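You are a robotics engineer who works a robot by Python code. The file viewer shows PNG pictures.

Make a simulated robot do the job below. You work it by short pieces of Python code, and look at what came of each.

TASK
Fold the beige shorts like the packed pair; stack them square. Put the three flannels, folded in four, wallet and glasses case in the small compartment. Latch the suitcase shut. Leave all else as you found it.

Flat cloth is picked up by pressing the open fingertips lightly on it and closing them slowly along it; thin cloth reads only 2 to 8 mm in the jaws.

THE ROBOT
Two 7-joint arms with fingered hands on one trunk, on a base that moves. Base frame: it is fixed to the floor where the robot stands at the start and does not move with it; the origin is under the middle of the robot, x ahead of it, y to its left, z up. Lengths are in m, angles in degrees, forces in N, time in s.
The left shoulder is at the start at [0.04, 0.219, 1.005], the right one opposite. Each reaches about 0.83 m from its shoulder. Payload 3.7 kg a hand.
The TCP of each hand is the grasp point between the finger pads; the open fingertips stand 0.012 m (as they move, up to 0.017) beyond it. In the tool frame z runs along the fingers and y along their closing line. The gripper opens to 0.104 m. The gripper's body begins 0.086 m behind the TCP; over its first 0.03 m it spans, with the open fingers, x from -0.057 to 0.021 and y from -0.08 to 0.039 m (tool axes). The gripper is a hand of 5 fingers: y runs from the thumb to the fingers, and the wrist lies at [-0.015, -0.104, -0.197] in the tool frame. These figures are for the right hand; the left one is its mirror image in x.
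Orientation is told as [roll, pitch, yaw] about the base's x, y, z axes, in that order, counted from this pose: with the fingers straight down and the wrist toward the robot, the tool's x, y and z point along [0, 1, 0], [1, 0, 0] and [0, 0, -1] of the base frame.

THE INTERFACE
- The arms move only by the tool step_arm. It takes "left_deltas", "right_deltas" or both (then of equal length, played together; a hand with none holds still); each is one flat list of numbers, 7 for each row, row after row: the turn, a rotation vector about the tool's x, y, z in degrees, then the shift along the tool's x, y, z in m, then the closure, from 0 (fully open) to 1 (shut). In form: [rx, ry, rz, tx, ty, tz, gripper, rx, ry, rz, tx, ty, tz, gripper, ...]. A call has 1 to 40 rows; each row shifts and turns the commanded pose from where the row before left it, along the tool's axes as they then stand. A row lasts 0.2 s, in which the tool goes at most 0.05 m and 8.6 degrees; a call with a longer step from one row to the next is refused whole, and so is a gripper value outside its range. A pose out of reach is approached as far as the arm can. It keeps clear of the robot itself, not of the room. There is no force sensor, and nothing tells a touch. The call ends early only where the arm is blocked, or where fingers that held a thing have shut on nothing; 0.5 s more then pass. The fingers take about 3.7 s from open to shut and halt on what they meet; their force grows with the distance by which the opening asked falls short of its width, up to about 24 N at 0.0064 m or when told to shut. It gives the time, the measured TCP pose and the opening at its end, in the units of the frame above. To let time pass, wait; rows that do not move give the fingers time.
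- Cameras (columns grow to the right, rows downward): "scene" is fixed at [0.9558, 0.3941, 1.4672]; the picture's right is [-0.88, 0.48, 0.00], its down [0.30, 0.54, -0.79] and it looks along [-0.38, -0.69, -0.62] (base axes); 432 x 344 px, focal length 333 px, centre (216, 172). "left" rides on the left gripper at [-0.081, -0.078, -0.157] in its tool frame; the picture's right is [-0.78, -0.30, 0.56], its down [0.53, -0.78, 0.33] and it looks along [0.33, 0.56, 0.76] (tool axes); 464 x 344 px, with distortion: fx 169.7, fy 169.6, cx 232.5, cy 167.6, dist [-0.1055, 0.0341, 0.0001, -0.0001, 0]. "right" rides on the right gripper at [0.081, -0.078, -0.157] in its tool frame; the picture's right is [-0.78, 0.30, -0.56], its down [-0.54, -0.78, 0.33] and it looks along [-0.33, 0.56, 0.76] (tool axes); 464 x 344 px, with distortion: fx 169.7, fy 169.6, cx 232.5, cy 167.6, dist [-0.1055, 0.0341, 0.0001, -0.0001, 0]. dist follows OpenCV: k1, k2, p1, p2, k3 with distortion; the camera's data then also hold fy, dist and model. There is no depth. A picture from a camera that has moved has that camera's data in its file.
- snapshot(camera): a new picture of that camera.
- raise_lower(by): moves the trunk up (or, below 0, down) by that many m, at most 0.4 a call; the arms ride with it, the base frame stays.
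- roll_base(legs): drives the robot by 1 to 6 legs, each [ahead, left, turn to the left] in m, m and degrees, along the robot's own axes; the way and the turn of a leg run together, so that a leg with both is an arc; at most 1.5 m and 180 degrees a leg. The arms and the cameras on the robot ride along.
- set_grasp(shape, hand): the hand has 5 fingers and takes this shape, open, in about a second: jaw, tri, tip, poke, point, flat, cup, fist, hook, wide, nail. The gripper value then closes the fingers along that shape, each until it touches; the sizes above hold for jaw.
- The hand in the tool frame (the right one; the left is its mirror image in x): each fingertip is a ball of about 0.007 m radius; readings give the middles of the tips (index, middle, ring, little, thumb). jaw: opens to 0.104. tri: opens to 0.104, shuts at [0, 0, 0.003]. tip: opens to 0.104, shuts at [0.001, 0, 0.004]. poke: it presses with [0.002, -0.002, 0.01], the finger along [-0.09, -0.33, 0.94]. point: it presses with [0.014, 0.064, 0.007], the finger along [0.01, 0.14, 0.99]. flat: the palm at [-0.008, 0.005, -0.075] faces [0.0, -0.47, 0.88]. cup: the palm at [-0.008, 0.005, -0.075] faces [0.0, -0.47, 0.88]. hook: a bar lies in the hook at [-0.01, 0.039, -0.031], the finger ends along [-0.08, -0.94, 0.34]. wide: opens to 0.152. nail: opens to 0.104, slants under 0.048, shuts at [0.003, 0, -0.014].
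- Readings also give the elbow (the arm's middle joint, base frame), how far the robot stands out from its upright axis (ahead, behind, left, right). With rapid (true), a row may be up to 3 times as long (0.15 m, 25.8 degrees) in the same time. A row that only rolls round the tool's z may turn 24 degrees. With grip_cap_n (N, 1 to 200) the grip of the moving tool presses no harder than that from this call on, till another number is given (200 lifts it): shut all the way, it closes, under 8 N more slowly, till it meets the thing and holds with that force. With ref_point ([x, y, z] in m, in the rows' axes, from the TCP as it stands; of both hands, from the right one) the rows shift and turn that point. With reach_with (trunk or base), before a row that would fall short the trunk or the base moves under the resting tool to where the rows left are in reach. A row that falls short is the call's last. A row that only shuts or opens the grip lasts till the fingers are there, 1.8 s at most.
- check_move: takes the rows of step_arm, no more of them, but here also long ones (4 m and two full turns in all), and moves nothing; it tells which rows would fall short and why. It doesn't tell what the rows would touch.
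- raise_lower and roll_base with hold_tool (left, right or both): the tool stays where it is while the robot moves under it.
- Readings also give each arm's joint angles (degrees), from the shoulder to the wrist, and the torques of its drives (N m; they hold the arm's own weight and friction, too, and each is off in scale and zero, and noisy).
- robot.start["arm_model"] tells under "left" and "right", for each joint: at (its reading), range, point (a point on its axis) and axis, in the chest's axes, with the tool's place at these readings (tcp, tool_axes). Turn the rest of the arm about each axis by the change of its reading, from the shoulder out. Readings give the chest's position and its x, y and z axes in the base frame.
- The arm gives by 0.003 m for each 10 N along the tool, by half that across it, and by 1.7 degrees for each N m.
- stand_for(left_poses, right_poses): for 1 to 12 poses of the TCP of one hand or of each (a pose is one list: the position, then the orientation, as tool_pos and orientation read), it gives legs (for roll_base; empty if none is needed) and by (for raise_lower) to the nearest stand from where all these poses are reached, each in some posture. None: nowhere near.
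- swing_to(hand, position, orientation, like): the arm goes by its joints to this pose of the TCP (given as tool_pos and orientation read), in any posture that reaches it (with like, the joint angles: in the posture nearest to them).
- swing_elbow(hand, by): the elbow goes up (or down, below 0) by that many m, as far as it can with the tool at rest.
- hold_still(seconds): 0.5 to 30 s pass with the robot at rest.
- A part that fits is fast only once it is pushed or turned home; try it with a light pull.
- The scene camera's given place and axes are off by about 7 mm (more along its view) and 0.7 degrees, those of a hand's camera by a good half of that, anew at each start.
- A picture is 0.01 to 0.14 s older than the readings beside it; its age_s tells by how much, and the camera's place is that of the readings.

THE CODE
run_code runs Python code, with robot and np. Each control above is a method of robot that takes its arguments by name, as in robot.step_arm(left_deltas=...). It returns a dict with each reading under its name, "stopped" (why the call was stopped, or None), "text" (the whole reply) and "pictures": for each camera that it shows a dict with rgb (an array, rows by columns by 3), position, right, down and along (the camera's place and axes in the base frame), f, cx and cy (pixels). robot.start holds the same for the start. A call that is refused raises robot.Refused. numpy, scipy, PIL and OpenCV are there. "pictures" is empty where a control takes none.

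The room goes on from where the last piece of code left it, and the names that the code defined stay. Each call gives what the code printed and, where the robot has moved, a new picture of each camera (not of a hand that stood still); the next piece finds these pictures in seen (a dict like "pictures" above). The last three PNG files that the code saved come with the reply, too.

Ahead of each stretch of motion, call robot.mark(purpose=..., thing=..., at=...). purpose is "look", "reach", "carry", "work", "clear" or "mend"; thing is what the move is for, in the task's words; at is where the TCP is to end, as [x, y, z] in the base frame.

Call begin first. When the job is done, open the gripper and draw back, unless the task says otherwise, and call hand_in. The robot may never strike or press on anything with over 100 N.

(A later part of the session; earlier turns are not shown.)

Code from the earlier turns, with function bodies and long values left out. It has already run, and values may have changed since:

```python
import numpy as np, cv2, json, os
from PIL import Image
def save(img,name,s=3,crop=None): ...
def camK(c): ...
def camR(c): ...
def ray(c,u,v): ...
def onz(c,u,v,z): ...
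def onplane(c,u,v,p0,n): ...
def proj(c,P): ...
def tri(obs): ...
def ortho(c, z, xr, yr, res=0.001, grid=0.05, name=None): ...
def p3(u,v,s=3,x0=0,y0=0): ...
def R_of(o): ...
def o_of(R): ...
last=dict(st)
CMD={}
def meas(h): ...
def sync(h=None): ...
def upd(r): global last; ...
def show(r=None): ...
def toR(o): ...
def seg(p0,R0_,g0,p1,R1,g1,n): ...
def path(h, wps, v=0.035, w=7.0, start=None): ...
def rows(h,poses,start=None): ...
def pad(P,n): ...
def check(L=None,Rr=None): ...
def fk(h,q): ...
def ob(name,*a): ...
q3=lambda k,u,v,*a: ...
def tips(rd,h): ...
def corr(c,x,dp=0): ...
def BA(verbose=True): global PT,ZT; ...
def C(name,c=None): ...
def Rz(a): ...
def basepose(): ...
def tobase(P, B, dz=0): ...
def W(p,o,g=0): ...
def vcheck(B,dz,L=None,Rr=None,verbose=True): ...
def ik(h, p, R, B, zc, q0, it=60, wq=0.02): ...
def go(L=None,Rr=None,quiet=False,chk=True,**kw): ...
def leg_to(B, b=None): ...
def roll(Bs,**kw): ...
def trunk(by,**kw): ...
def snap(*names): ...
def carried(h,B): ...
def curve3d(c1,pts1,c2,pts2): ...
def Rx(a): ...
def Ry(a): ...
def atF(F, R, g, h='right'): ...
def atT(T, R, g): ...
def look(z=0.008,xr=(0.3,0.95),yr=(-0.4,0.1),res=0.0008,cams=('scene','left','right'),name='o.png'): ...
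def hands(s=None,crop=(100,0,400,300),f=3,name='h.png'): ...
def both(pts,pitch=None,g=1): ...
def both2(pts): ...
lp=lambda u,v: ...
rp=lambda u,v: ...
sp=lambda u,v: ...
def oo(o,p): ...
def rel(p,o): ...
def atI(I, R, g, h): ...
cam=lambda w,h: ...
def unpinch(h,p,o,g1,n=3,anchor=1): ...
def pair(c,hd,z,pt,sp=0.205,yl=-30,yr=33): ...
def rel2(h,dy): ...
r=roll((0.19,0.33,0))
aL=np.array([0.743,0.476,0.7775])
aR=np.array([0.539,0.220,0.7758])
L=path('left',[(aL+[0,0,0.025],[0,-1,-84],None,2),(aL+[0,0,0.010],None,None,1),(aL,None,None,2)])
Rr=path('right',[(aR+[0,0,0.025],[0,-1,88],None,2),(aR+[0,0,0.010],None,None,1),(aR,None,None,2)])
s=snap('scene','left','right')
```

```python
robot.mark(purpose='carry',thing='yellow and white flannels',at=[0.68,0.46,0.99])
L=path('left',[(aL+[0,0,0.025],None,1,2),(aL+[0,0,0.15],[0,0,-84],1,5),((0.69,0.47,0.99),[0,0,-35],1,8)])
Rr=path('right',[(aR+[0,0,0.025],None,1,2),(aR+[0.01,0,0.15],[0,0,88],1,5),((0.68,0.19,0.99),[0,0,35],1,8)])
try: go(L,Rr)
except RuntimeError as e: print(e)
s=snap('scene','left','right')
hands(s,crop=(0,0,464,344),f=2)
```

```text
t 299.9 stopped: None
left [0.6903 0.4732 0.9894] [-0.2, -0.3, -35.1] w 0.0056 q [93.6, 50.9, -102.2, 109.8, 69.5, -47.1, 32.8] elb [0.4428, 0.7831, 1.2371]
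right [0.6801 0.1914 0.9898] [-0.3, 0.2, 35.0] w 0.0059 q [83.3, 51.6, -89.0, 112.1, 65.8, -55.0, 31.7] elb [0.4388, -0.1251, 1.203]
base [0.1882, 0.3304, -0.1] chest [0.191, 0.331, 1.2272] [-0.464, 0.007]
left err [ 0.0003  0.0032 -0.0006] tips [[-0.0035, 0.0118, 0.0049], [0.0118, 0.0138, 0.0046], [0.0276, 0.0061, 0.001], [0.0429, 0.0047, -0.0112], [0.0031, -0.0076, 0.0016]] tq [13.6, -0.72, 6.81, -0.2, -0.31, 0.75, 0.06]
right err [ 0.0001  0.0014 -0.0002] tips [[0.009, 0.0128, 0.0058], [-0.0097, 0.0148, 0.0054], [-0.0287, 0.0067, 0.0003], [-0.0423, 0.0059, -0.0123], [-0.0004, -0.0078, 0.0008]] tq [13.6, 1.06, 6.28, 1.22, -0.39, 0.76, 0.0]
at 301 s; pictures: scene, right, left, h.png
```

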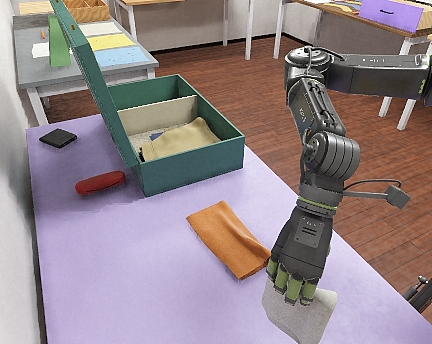

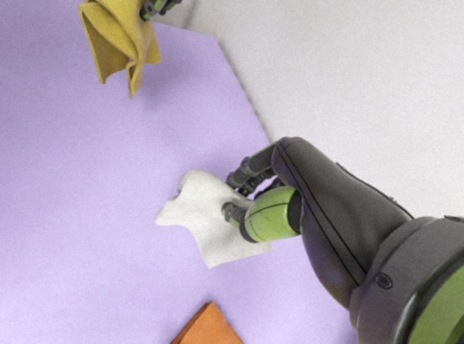

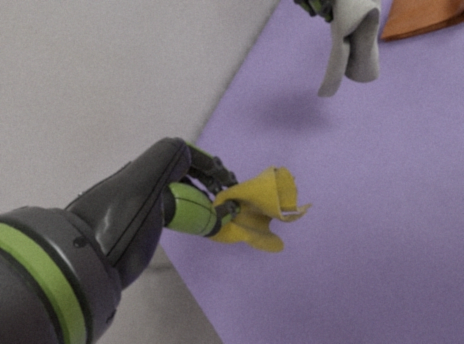

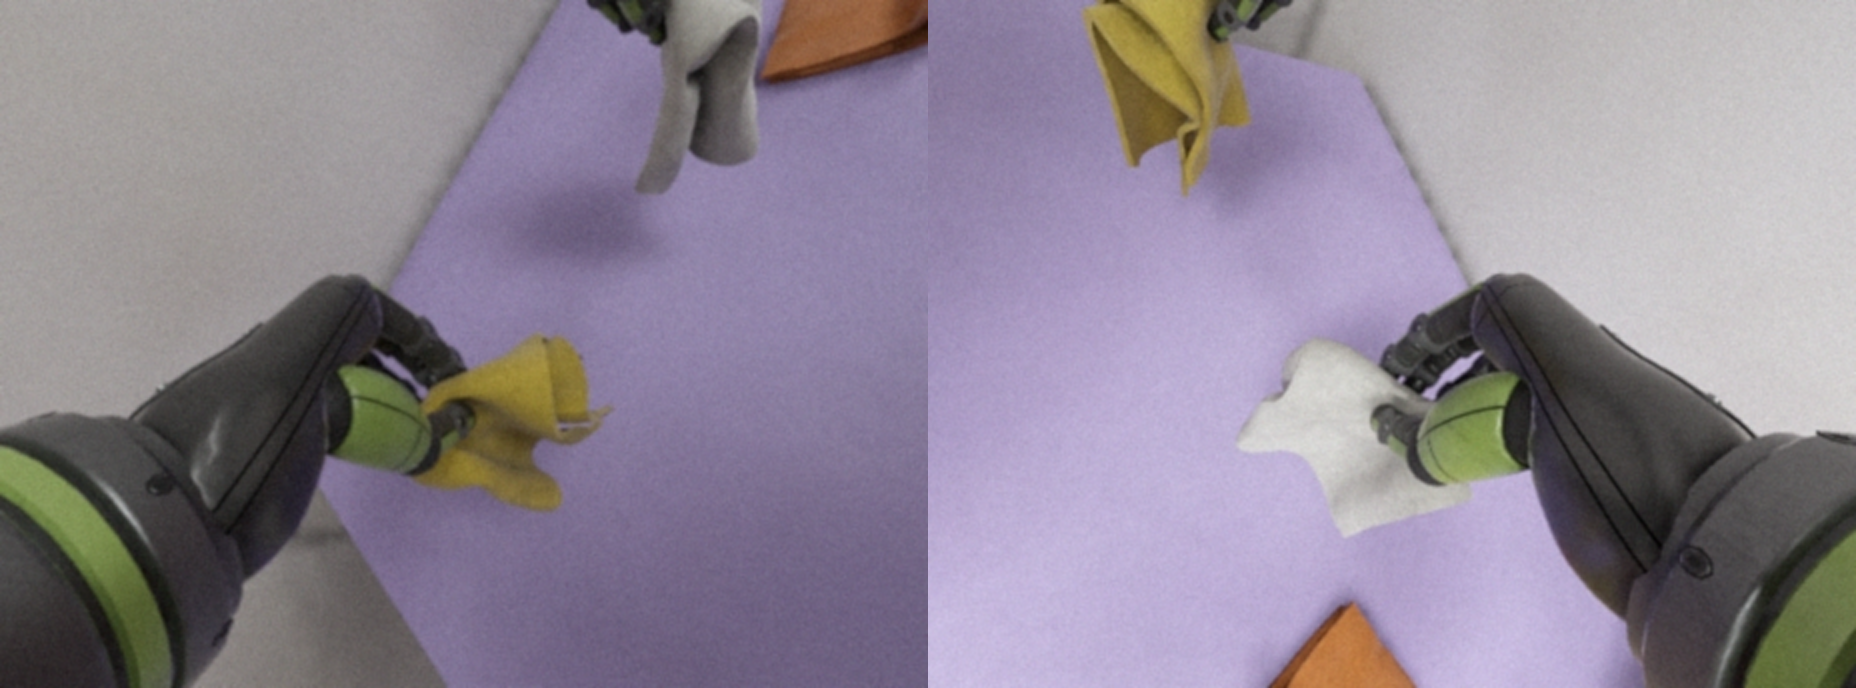

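```python
def laypath(x0,x1,zf,y=-0.858,yaw=-2):
    # hanging flannel laid away from the robot; zf = surface height
    f=lambda x:y-0.035*(x-0.55)
    d=x1-x0
    return [((x0,f(x0),zf+0.135),[0,0,yaw]),((x0+0.12*d,f(x0+0.12*d),zf+0.108),[0,1,yaw]),((x0+0.38*d,f(x0+0.38*d),zf+0.085),[0,2,yaw]),((x0+0.68*d,f(x0+0.68*d),zf+0.055),[0,4,yaw]),((x0+0.88*d,f(x0+0.88*d),zf+0.034),[0,5,yaw]),((x1,f(x1),zf+0.028),[0,6,yaw])]
for B in [(0.05,-0.80,-2),(0.02,-0.84,-2),(0.08,-0.76,-10)]:
    Rs=[W((0.50,-0.86,1.05),[0,0,0])]+[W(p,o) for p,o in laypath(0.465,0.645,0.772)]+[W((0.62,-0.88,1.0),[0,0,10]),W((0.55,-1.08,1.02),[0,0,20])]
    vcheck(B,0,Rr=Rs)
    Ls=[W((0.53,-0.70,1.05),[0,0,-10]),W((0.53,-0.86,1.05),[0,0,-5])]+[W(p,o) for p,o in laypath(0.53,0.67,0.795)]
    vcheck(B,0,L=Ls)
```

```text
(0.05, -0.8, -2) 0 every row is in reach
(0.05, -0.8, -2) 0 every row is in reach
(0.02, -0.84, -2) 0 every row is in reach
(0.02, -0.84, -2) 0 every row is in reach
(0.08, -0.76, -10) 0 every row is in reach
(0.08, -0.76, -10) 0 every row is in reach
at 302 s; pictures: scene
```

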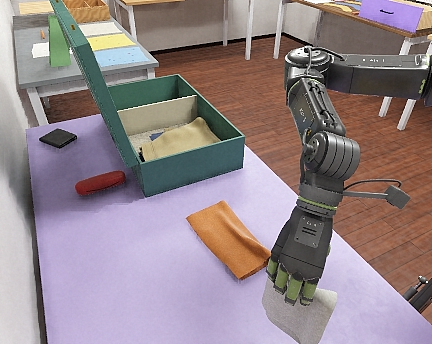

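```python
robot.mark(purpose='carry',thing='white and yellow flannels',at=[0.52,-0.88,1.05])
L=path('left',[((0.67,0.55,1.055),[0,0,-20],1,4)]); Rr=path('right',[((0.66,0.25,1.055),[0,0,8],1,4)])
go(L,Rr,quiet=True)
r=roll((0.05,-0.80,-2))
s=snap('scene','left','right')
save(s['scene']['rgb'],'s.png',5,crop=(60,0,330,210))
hands(s,crop=(0,0,464,344),f=2)
```

```text
t 309.2 stopped: None
left [ 0.5408 -0.5683  1.0529] [-0.4, 0.0, -21.9] w 0.0 q [102.4, 63.9, -100.0, 117.5, 72.8, -58.0, 39.7] elb [0.2611, -0.289, 1.2581]
right [ 0.5218 -0.8693  1.0542] [0.0, 0.1, 6.5] w 0.0053 q [91.1, 37.1, -86.2, 118.5, 57.3, -82.8, 74.5] elb [0.3449, -1.1819, 1.234]
base [0.0531, -0.7772, -1.6] chest [0.0555, -0.7762, 1.2269] [-0.465, 0.007]
at 310 s; pictures: scene, right, left, s.png, h.png
```

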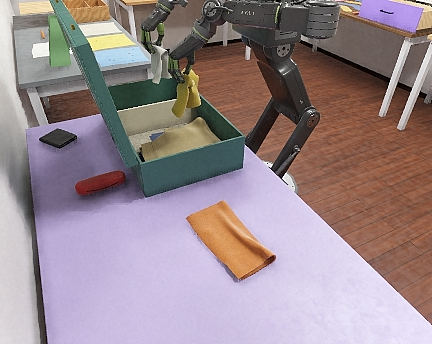

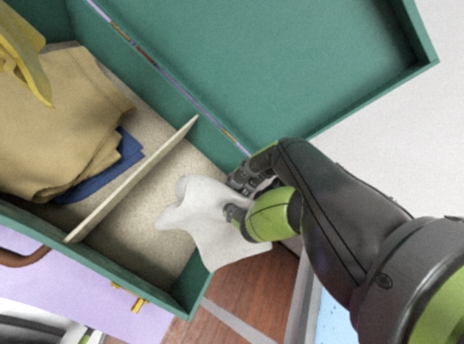

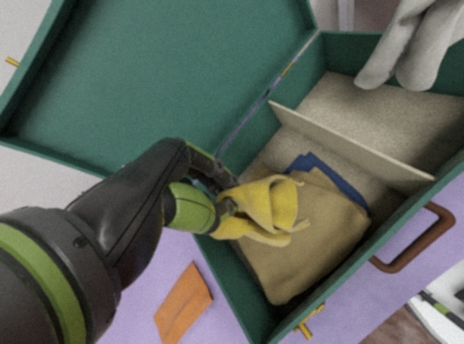

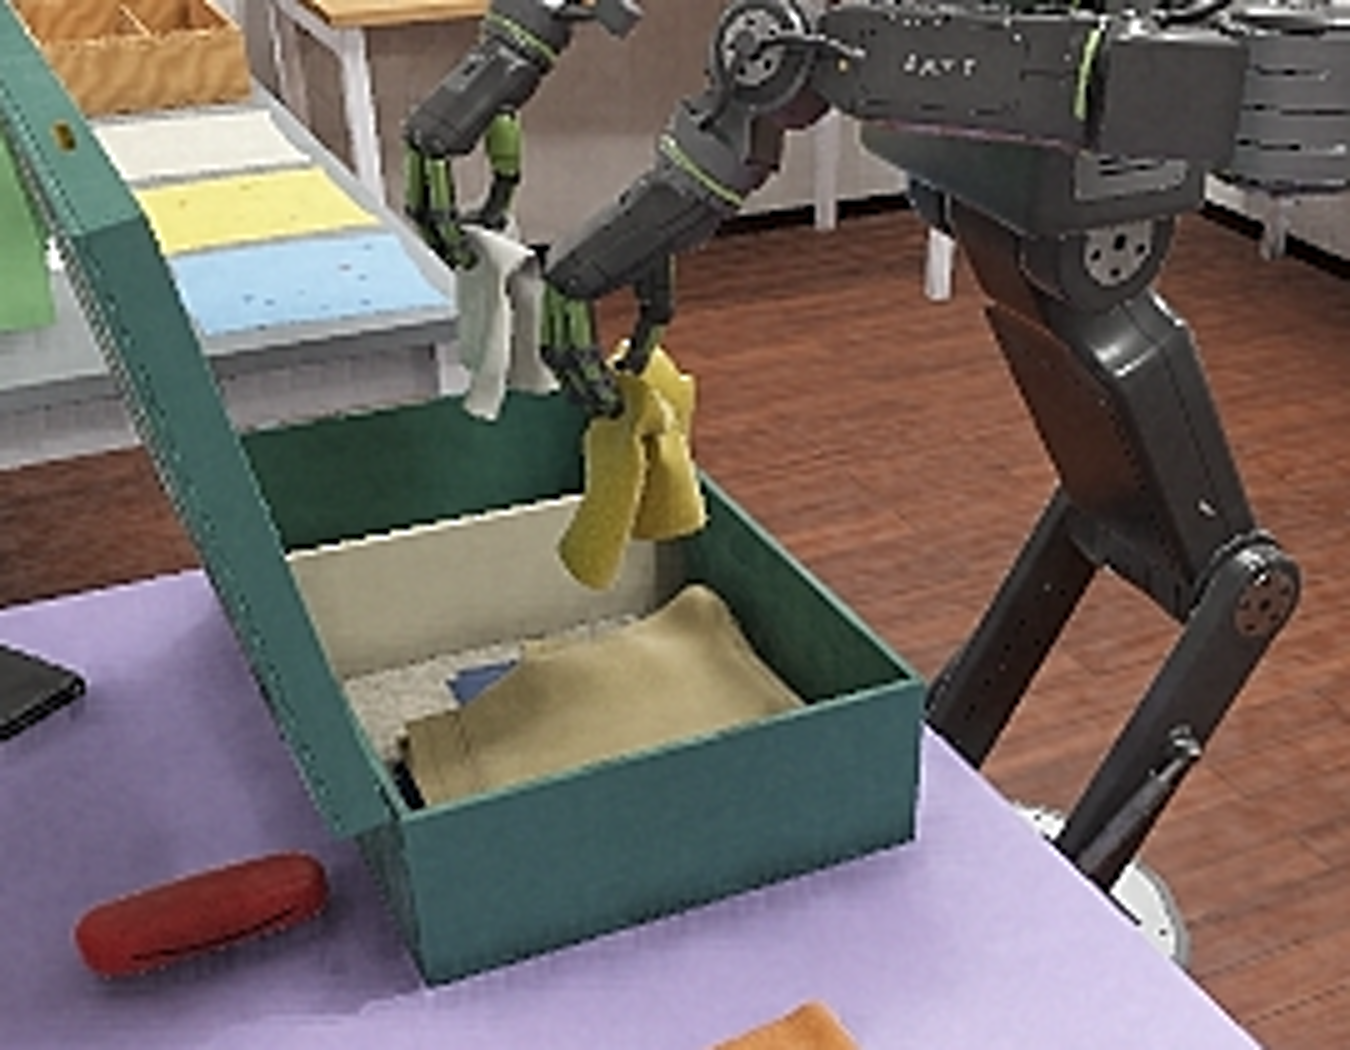

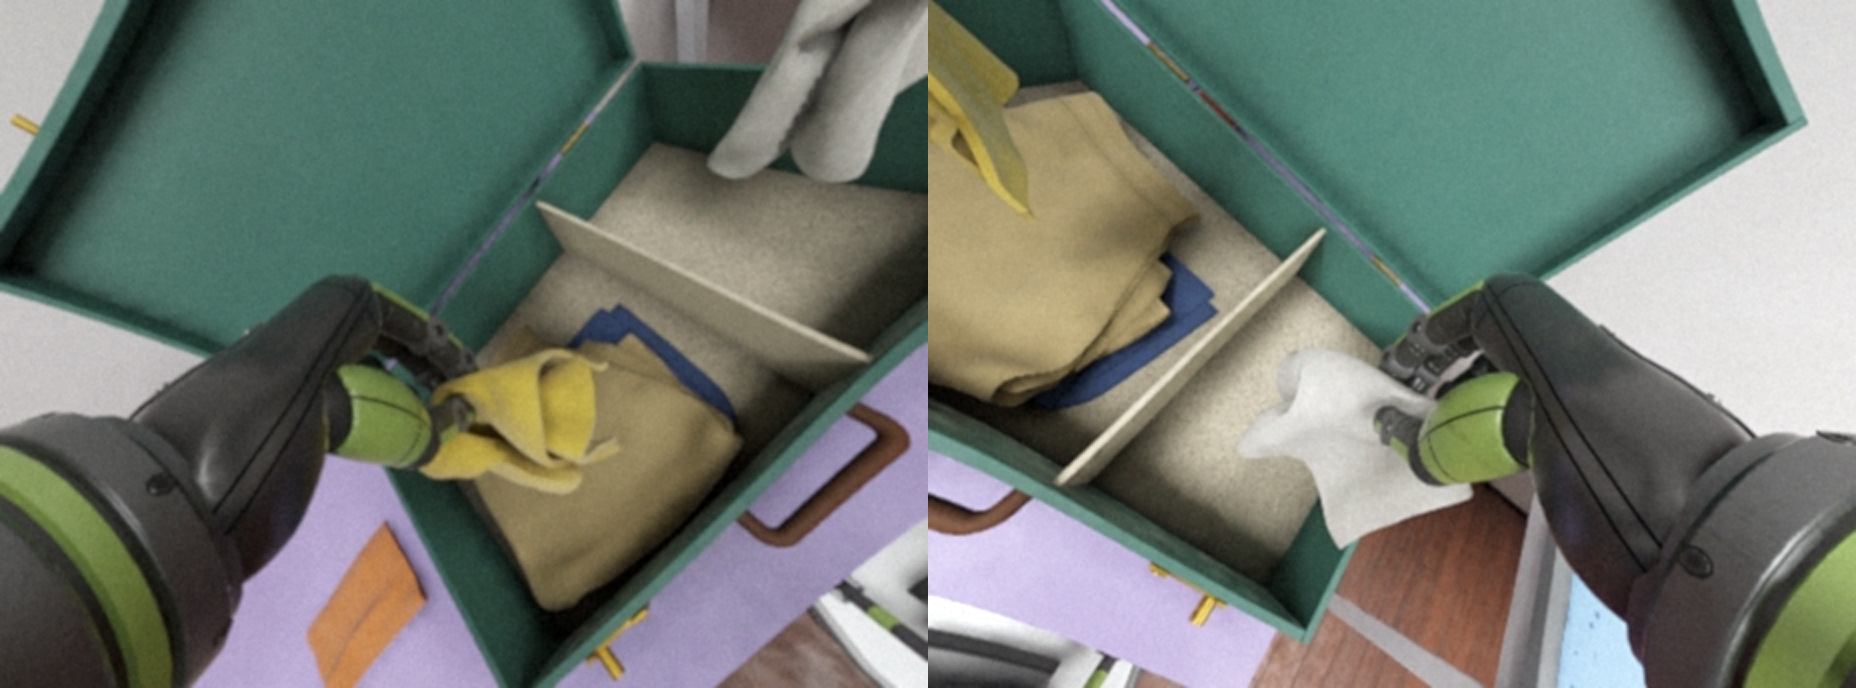

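```python
PB=s
Image.fromarray(np.hstack([ortho(C(k,s[k]),0.894,(0.33,0.80),(-1.0,-0.68),0.0006) for k in ('left','right')])).save('o1.png')
Image.fromarray(np.hstack([ortho(C(k,s[k]),0.785,(0.36,0.78),(-0.98,-0.36),0.0007) for k in ('left','right')])).save('o2.png')
print(last['left_fingertips'])
```

```text
[[-0.0107, 0.0077, 0.0045], [0.0108, 0.0112, 0.0061], [0.0266, 0.0024, 0.0008], [0.0426, 0.0032, -0.0115], [0.0017, -0.0055, 0.0015]]
at 310 s; pictures: o1.png, o2.png
```

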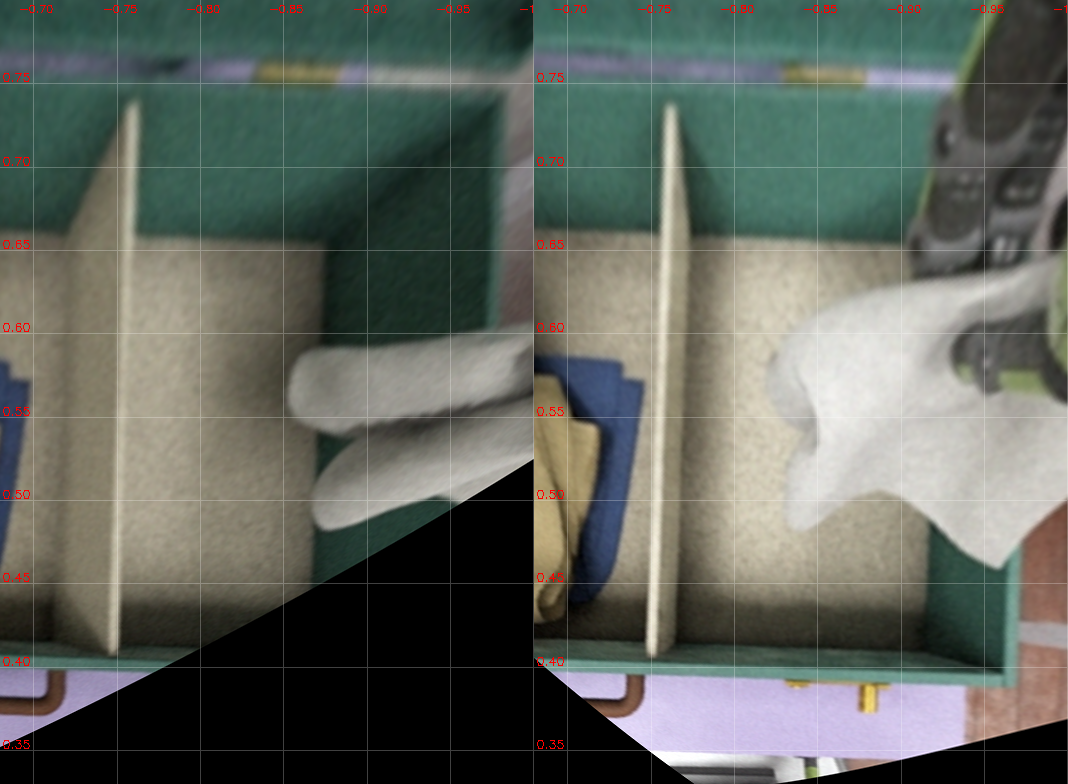

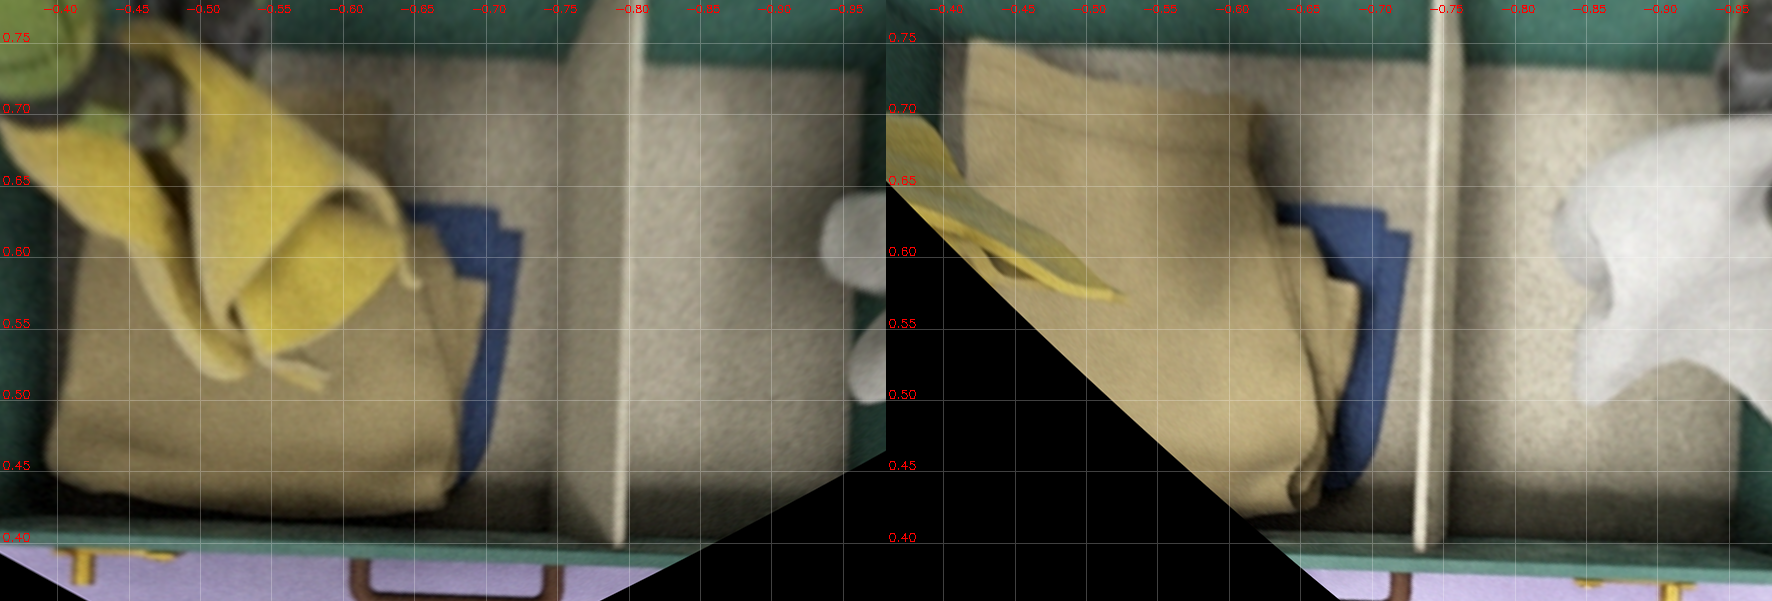

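```python
robot.mark(purpose='carry',thing='yellow flannel',at=[0.645,-0.864,0.80])
lp=laypath(0.465,0.645,0.772,y=-0.861)
L=path('left',[((0.50,-0.80,1.055),[0,0,-8],1,6),((0.475,-0.856,1.02),[0,0,-2],1,2),(lp[0][0],lp[0][1],1,4)])
Rr=path('right',[((0.55,-1.10,1.06),[0,0,25],1,6)])
print([round(np.linalg.norm(cam(a,'left')-cam(b,'right')),3) for a,b in zip(L,pad(Rr,len(L)))])
L+=path('left',[(p,o,1,n) for (p,o),n in zip(lp[1:],(1,2,2,2,1))],start=L[-1])
try: go(L,Rr)
except RuntimeError as e: print(e)
s=snap('left','right')
Image.fromarray(np.hstack([ortho(C(k,s[k]),0.785,(0.40,0.76),(-0.99,-0.73),0.0005) for k in ('left','right')])).save('o1.png')
hands(s,crop=(0,0,464,344),f=2)
```

```text
[np.float64(0.185), np.float64(0.185), np.float64(0.187), np.float64(0.188), np.float64(0.191), np.float64(0.193), np.float64(0.165), np.float64(0.141), np.float64(0.152), np.float64(0.167), np.float64(0.185), np.float64(0.206)]
t 315.2 stopped: None
left [ 0.6442 -0.8676  0.8012] [-0.1, 6.0, -2.2] w 0.0 q [68.4, -8.3, -98.5, 41.2, 49.1, -54.3, 66.8] elb [0.3841, -0.6339, 1.11]
right [ 0.5501 -1.1018  1.0597] [0.3, -0.1, 24.7] w 0.0053 q [88.5, 70.4, -82.4, 104.0, 86.1, -59.3, 8.3] elb [0.2009, -1.2942, 1.2269]
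base [0.0531, -0.7773, -1.6] chest [0.054, -0.781, 1.2272] [-0.465, 0.007]
left err [-0.0008 -0.0033  0.0012] tips [[-0.0081, 0.0074, 0.0041], [0.0108, 0.0112, 0.0061], [0.0272, 0.0015, 0.0017], [0.0426, 0.0032, -0.0115], [0.0041, -0.0049, 0.0013]] tq [15.64, -0.76, 2.41, -0.28, -1.01, 0.61, 0.15]
right err [ 0.0001 -0.0018 -0.0003] tips [[0.0086, 0.0119, 0.0053], [-0.0097, 0.0148, 0.0054], [-0.0284, 0.0055, 0.0003], [-0.0429, 0.0062, -0.0122], [0.0003, -0.0072, 0.0015]] tq [11.65, -0.1, 6.64, 0.01, -0.25, 0.79, 0.03]
at 316 s; pictures: scene, right, left, o1.png, h.png
```

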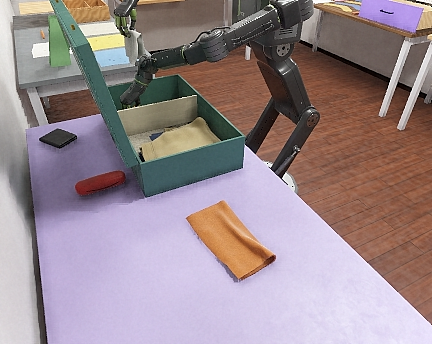

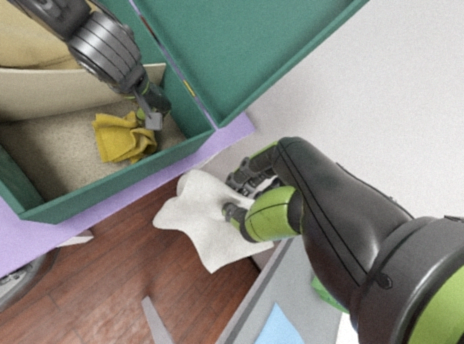

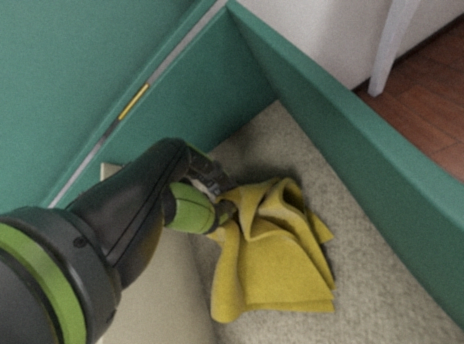

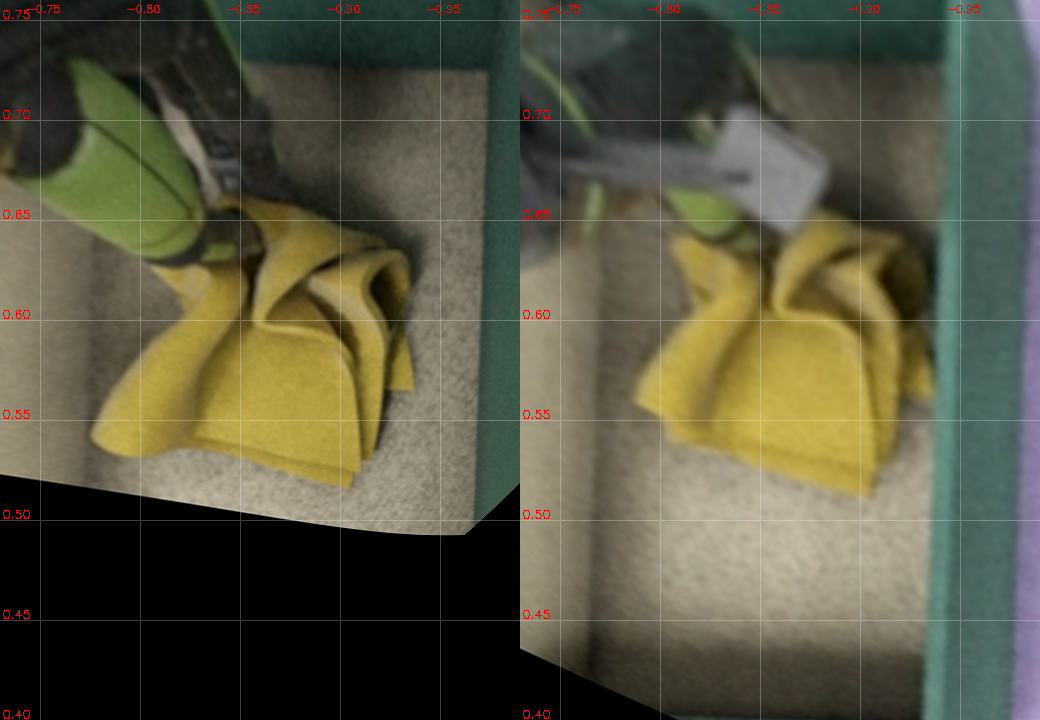

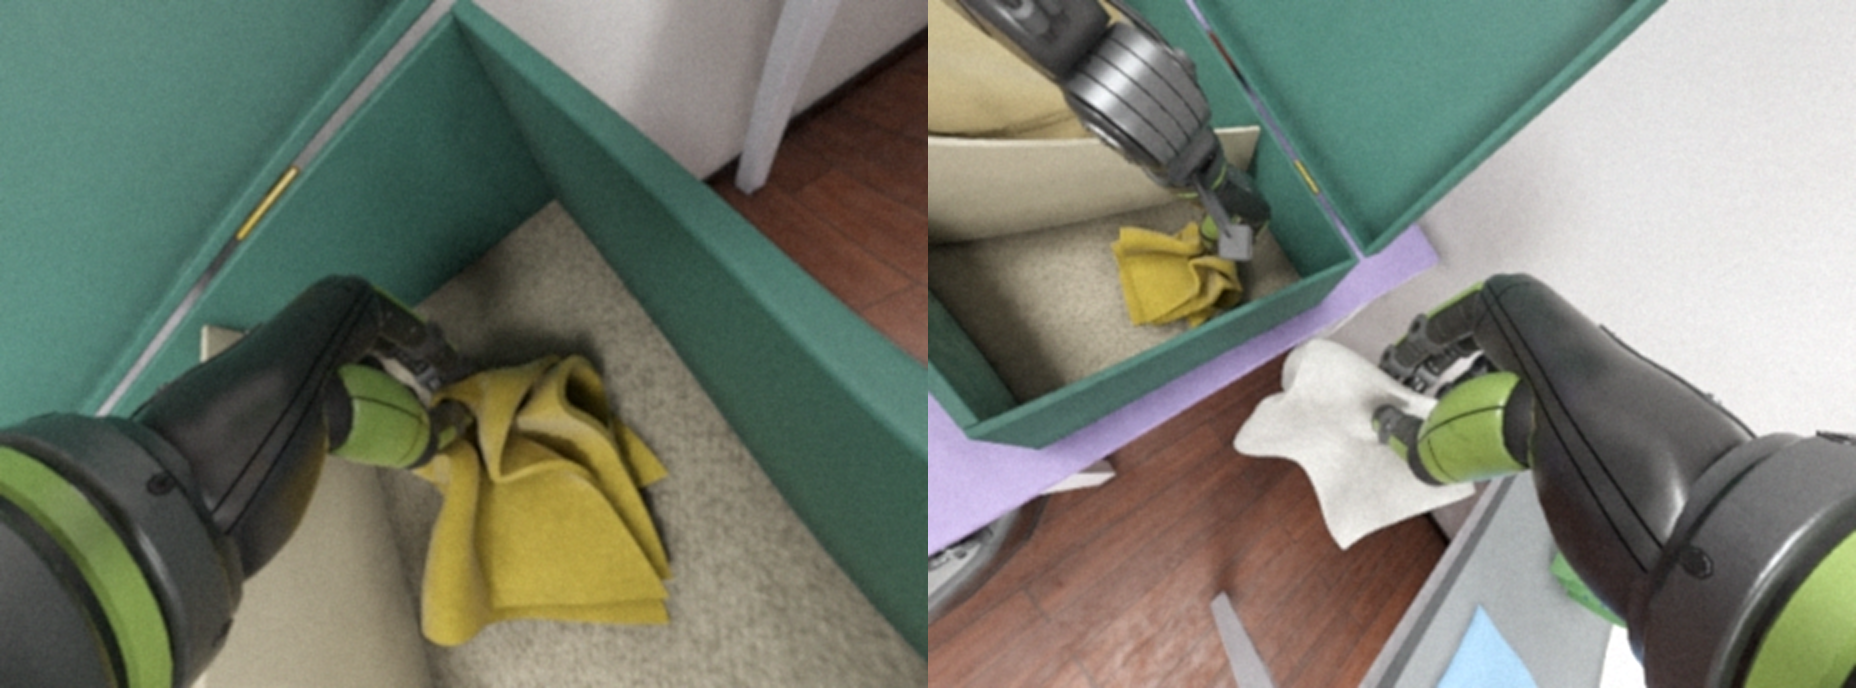

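```python
robot.mark(purpose='clear',thing='yellow flannel',at=[0.63,-0.85,0.90])
p=CMD['left'][0]
L=path('left',[(p+[0.008,0,-0.002],None,0.75,1),(p+[0.014,0,0.002],None,0.62,2),(p+[0.014,0,0.035],None,0.62,2),(p+[-0.005,0.012,0.10],[0,0,-8],0.62,3)])
go(L)
s=snap('left','right')
Image.fromarray(np.hstack([ortho(C(k,s[k]),0.787,(0.46,0.76),(-0.99,-0.73),0.00035) for k in ('left','right')])).save('o1.png')
hands(s,crop=(60,60,360,344),f=3)
```

```text
t 318.9 stopped: None
left [ 0.6405 -0.853   0.9004] [0.1, 0.0, -8.1] w 0.0383 q [74.9, 4.8, -91.6, 68.9, 42.1, -65.2, 69.1] elb [0.405, -0.5629, 1.1451]
right [ 0.5505 -1.1018  1.0596] [0.3, -0.1, 24.7] w 0.0053 q [88.5, 70.6, -82.4, 104.2, 86.1, -59.2, 8.4] elb [0.2009, -1.295, 1.2281]
base [0.0531, -0.7773, -1.6] chest [0.0554, -0.7805, 1.2277] [-0.465, 0.007]
left err [ 0.0005 -0.0007  0.0004] tips [[-0.0059, 0.0278, 0.0041], [0.011, 0.0272, 0.0037], [0.0288, 0.029, -0.0007], [0.0431, 0.0282, -0.0122], [0.0001, -0.0279, 0.0025]] tq [15.81, -1.67, 5.47, 1.37, -0.74, 0.42, 0.12]
at 319 s; pictures: scene, left, o1.png, h.png
```

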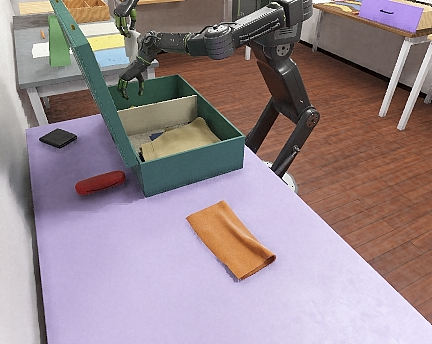

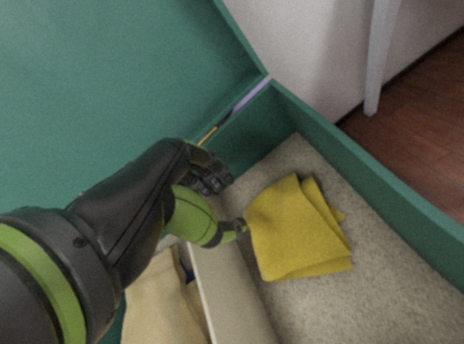

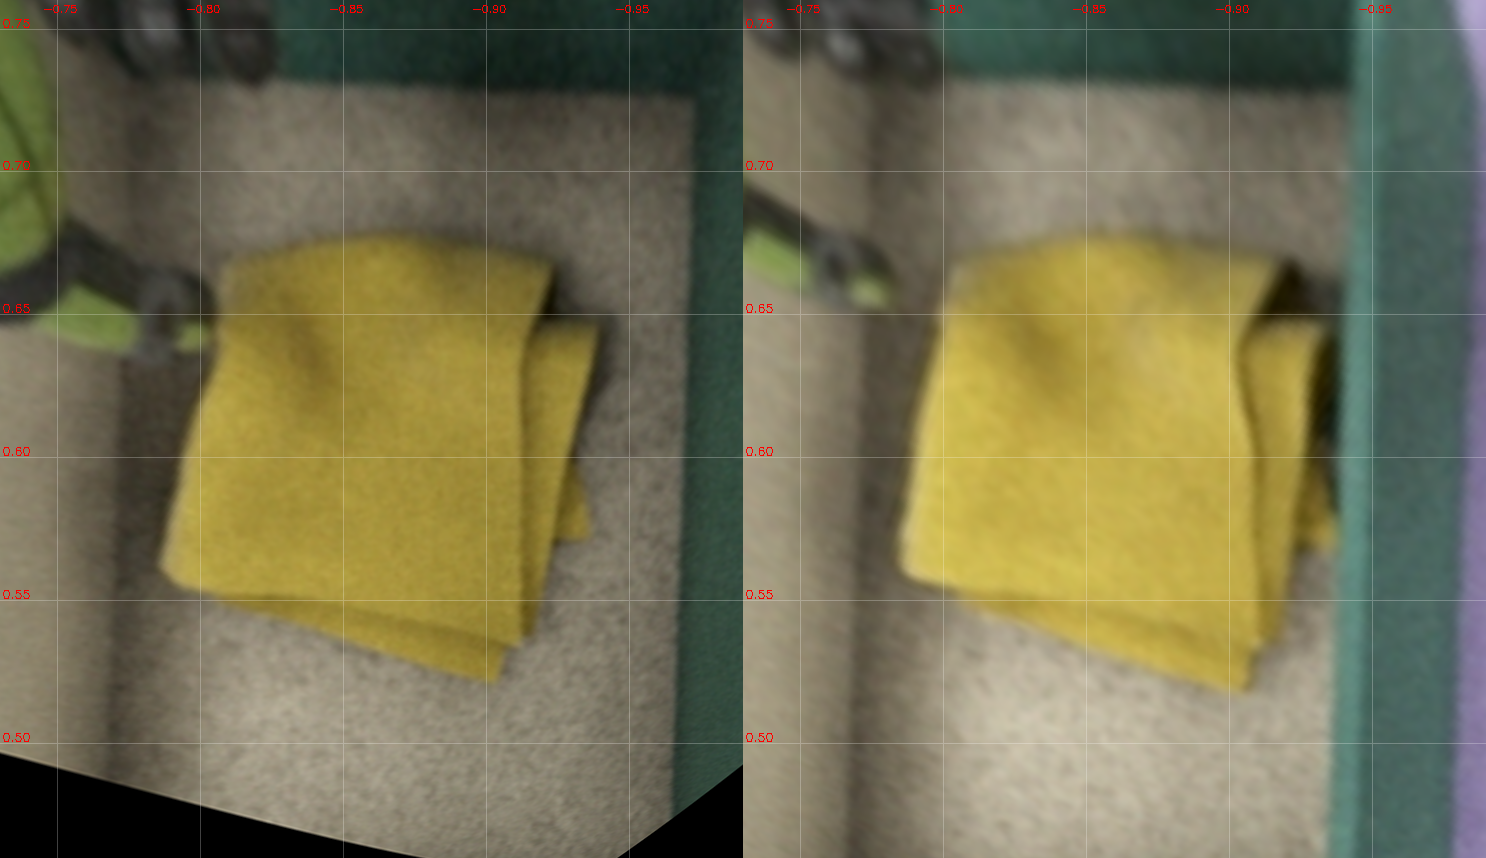

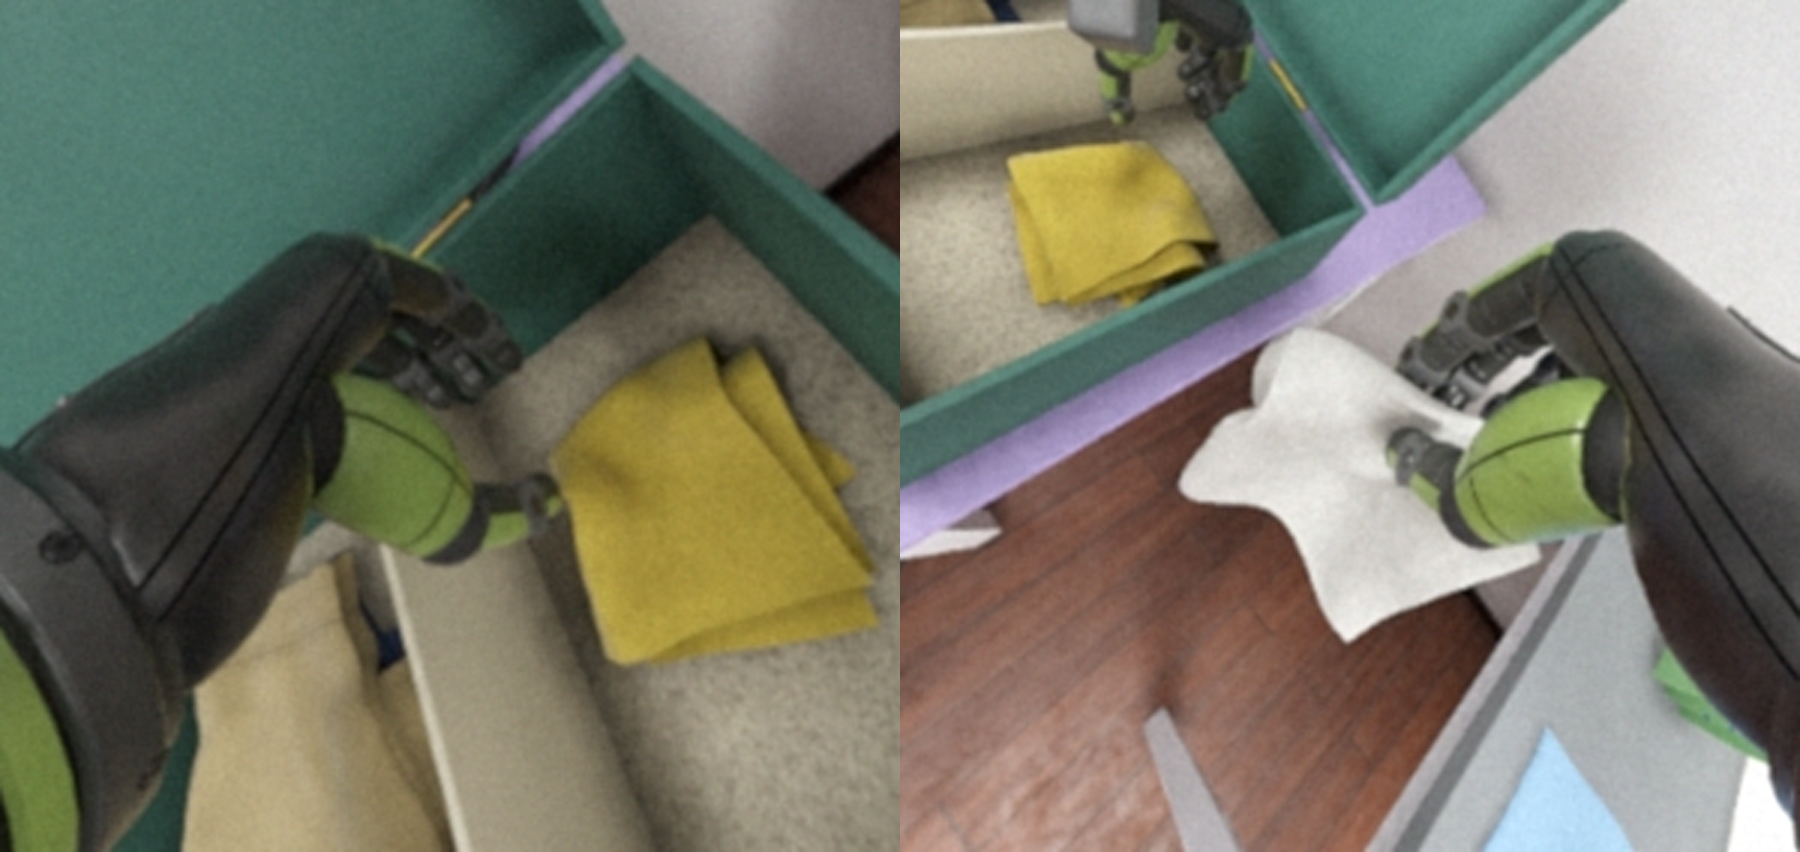

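```python
robot.mark(purpose='carry',thing='white flannel',at=[0.672,-0.864,0.822])
lp=laypath(0.515,0.672,0.794,y=-0.859)
L=path('left',[((0.62,-0.83,0.98),[0,0,-14],0.55,3),((0.58,-0.66,1.0),[0,0,-30],0.5,5)])
Rr=path('right',[(None,None,1,2),((0.52,-0.90,1.06),[0,0,3],1,7),((0.515,-0.86,1.02),[0,0,-2],1,2),(lp[0][0],lp[0][1],1,3)])
print([round(np.linalg.norm(cam(a,'left')-cam(b,'right')),3) for a,b in zip(pad(L,len(Rr)),Rr)])
Rr+=path('right',[(p,o,1,n) for (p,o),n in zip(lp[1:],(1,2,2,2,1))],start=Rr[-1])
try: go(L,Rr)
except RuntimeError as e: print(e)
s=snap('left','right')
Image.fromarray(np.hstack([ortho(C(k,s[k]),0.80,(0.46,0.76),(-0.99,-0.73),0.0004) for k in ('left','right')])).save('o1.png')
hands(s,crop=(60,0,420,344),f=2.5)
```

```text
[np.float64(0.222), np.float64(0.211), np.float64(0.177), np.float64(0.175), np.float64(0.175), np.float64(0.175), np.float64(0.176), np.float64(0.179), np.float64(0.149), np.float64(0.12), np.float64(0.093), np.float64(0.091), np.float64(0.098), np.float64(0.114)]
t 324.5 stopped: None
left [ 0.5809 -0.661   1.0007] [0.2, -0.1, -30.0] w 0.0512 q [82.5, 46.8, -85.4, 106.5, 63.2, -59.6, 37.0] elb [0.3349, -0.3501, 1.1991]
right [ 0.6735 -0.8652  0.8231] [0.1, 6.0, -2.1] w 0.0046 q [71.6, 13.8, -96.3, 58.9, 51.1, -53.4, 61.7] elb [0.3802, -1.064, 1.127]
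base [0.0531, -0.7773, -1.6] chest [0.0561, -0.7774, 1.2267] [-0.465, 0.007]
left err [ 0.0009 -0.001   0.0007] tips [[-0.0061, 0.0325, 0.004], [0.011, 0.0328, 0.0042], [0.0277, 0.0336, -0.0003], [0.0426, 0.0361, -0.0126], [0.0002, -0.0337, 0.0029]] tq [13.4, 0.33, 6.83, 0.56, -0.52, 0.65, 0.08]
right err [ 0.0015 -0.0019  0.0011] tips [[0.0084, 0.0111, 0.0059], [-0.0106, 0.0138, 0.0046], [-0.028, 0.0072, 0.0016], [-0.0429, 0.0062, -0.0122], [-0.0019, -0.0074, 0.0011]] tq [18.07, 0.03, 4.7, 0.62, -0.57, 0.4, 0.08]
at 325 s; pictures: scene, right, left, o1.png, h.png
```

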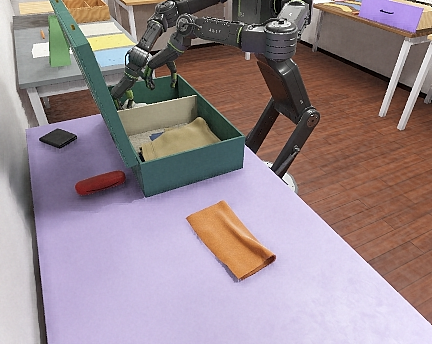

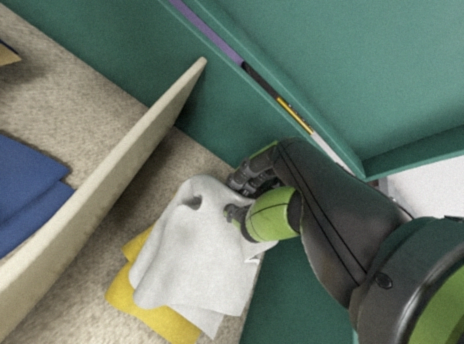

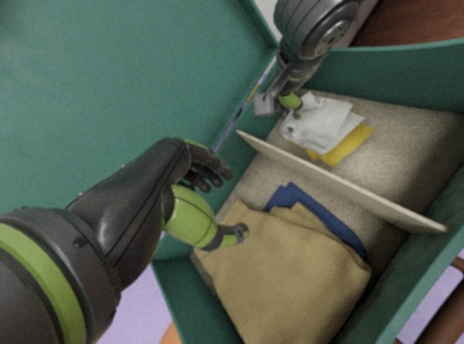

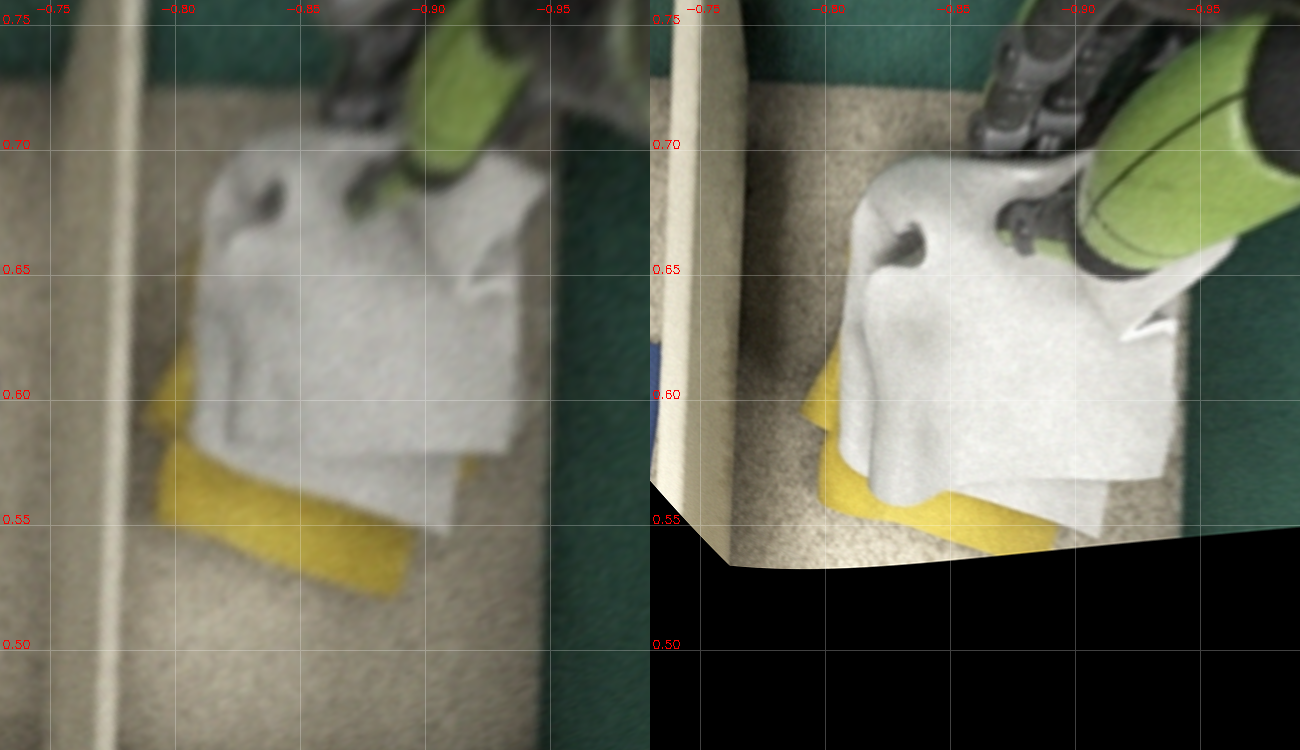

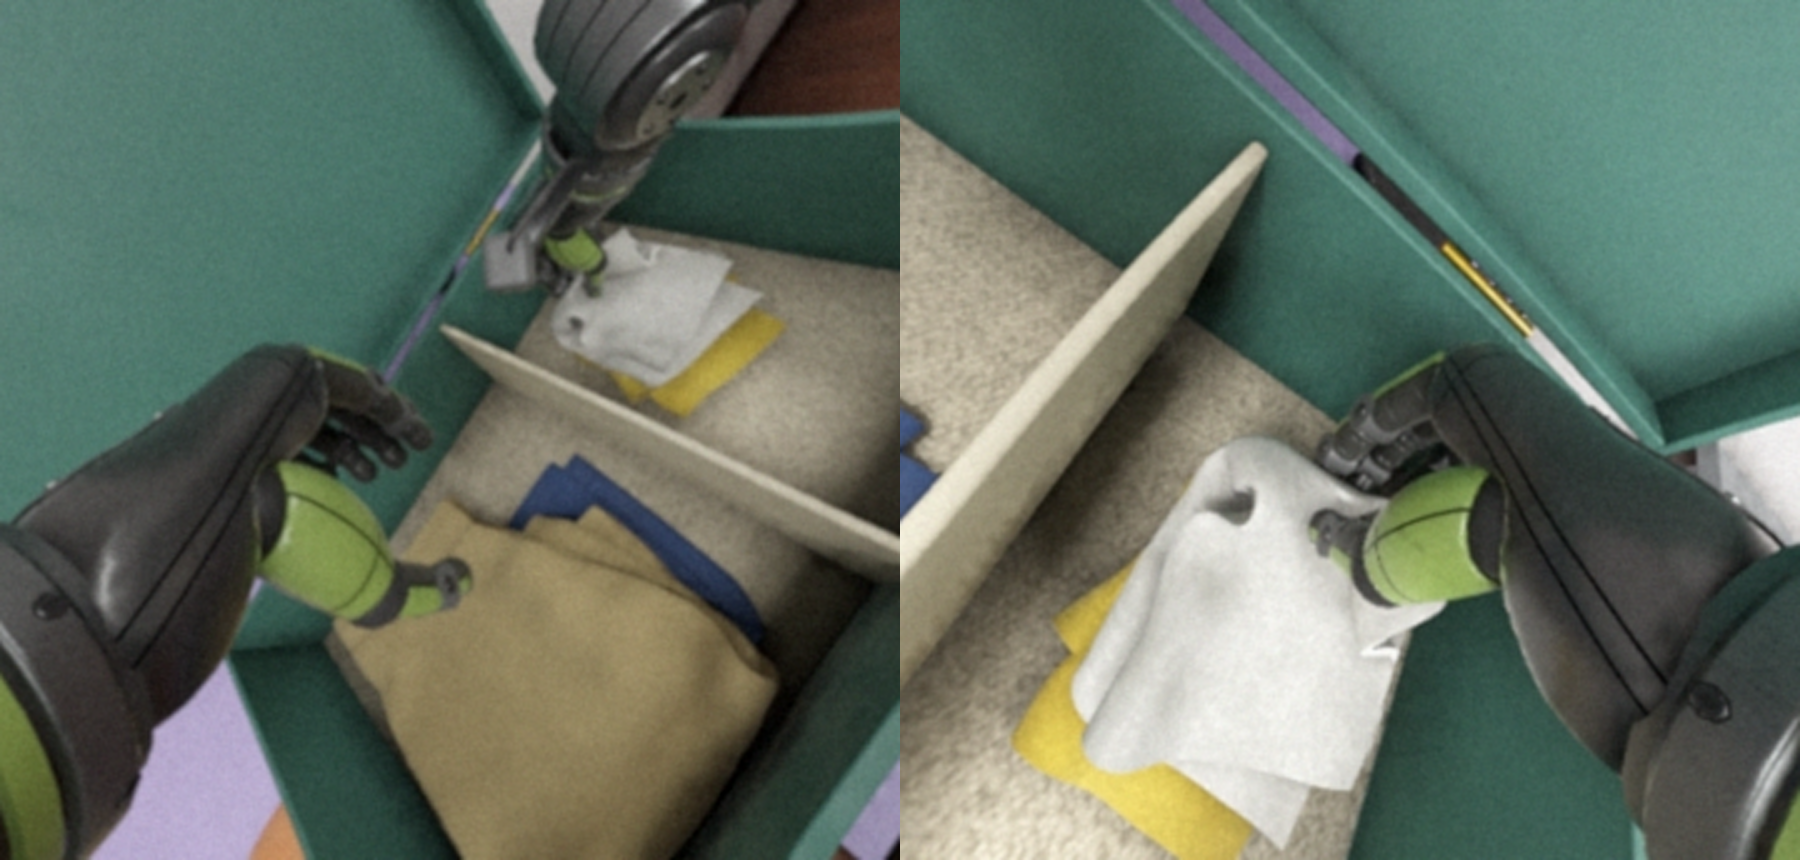

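```python
robot.mark(purpose='clear',thing='white flannel',at=[0.64,-0.88,0.93])
p=CMD['right'][0]
Rr=path('right',[(p+[0.002,0,-0.001],[0,3,-2],0.75,1),(p+[0.003,0,0.003],[0,0,-2],0.66,2),(p+[0.003,0,0.035],None,0.66,2),(p+[-0.03,-0.02,0.11],[0,0,5],0.62,3)])
go(None,Rr)
s=snap('left','right')
Image.fromarray(np.hstack([ortho(C(k,s[k]),0.80,(0.46,0.76),(-0.99,-0.73),0.00035) for k in ('left','right')])).save('o1.png')
Image.fromarray(np.hstack([cv2.resize(s['left']['rgb'][60:190,260:390],None,fx=7,fy=7,interpolation=cv2.INTER_CUBIC),cv2.resize(s['right']['rgb'][150:280,140:270],None,fx=7,fy=7,interpolation=cv2.INTER_CUBIC)])).save('h.png')
```

```text
t 327.2 stopped: None
left [ 0.5808 -0.6613  1.0007] [0.2, 0.0, -30.0] w 0.0512 q [82.4, 46.8, -85.4, 106.5, 63.1, -59.5, 37.0] elb [0.3349, -0.3501, 1.1991]
right [ 0.6423 -0.8841  0.9331] [0.0, -0.2, 5.1] w 0.0396 q [82.0, 28.8, -96.0, 87.5, 49.3, -60.0, 65.0] elb [0.3661, -1.1419, 1.1859]
base [0.0531, -0.7773, -1.6] chest [0.056, -0.7778, 1.2273] [-0.465, 0.007]
right err [ 0.0003 -0.0008  0.0011] tips [[0.0053, 0.0261, 0.0041], [-0.011, 0.0262, 0.004], [-0.0277, 0.0271, -0.0001], [-0.0421, 0.0293, -0.0121], [-0.0006, -0.0268, 0.0018]] tq [17.63, -0.29, 6.05, 0.46, -0.73, 0.34, 0.03]
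at 327 s; pictures: scene, right, o1.png, h.png
```

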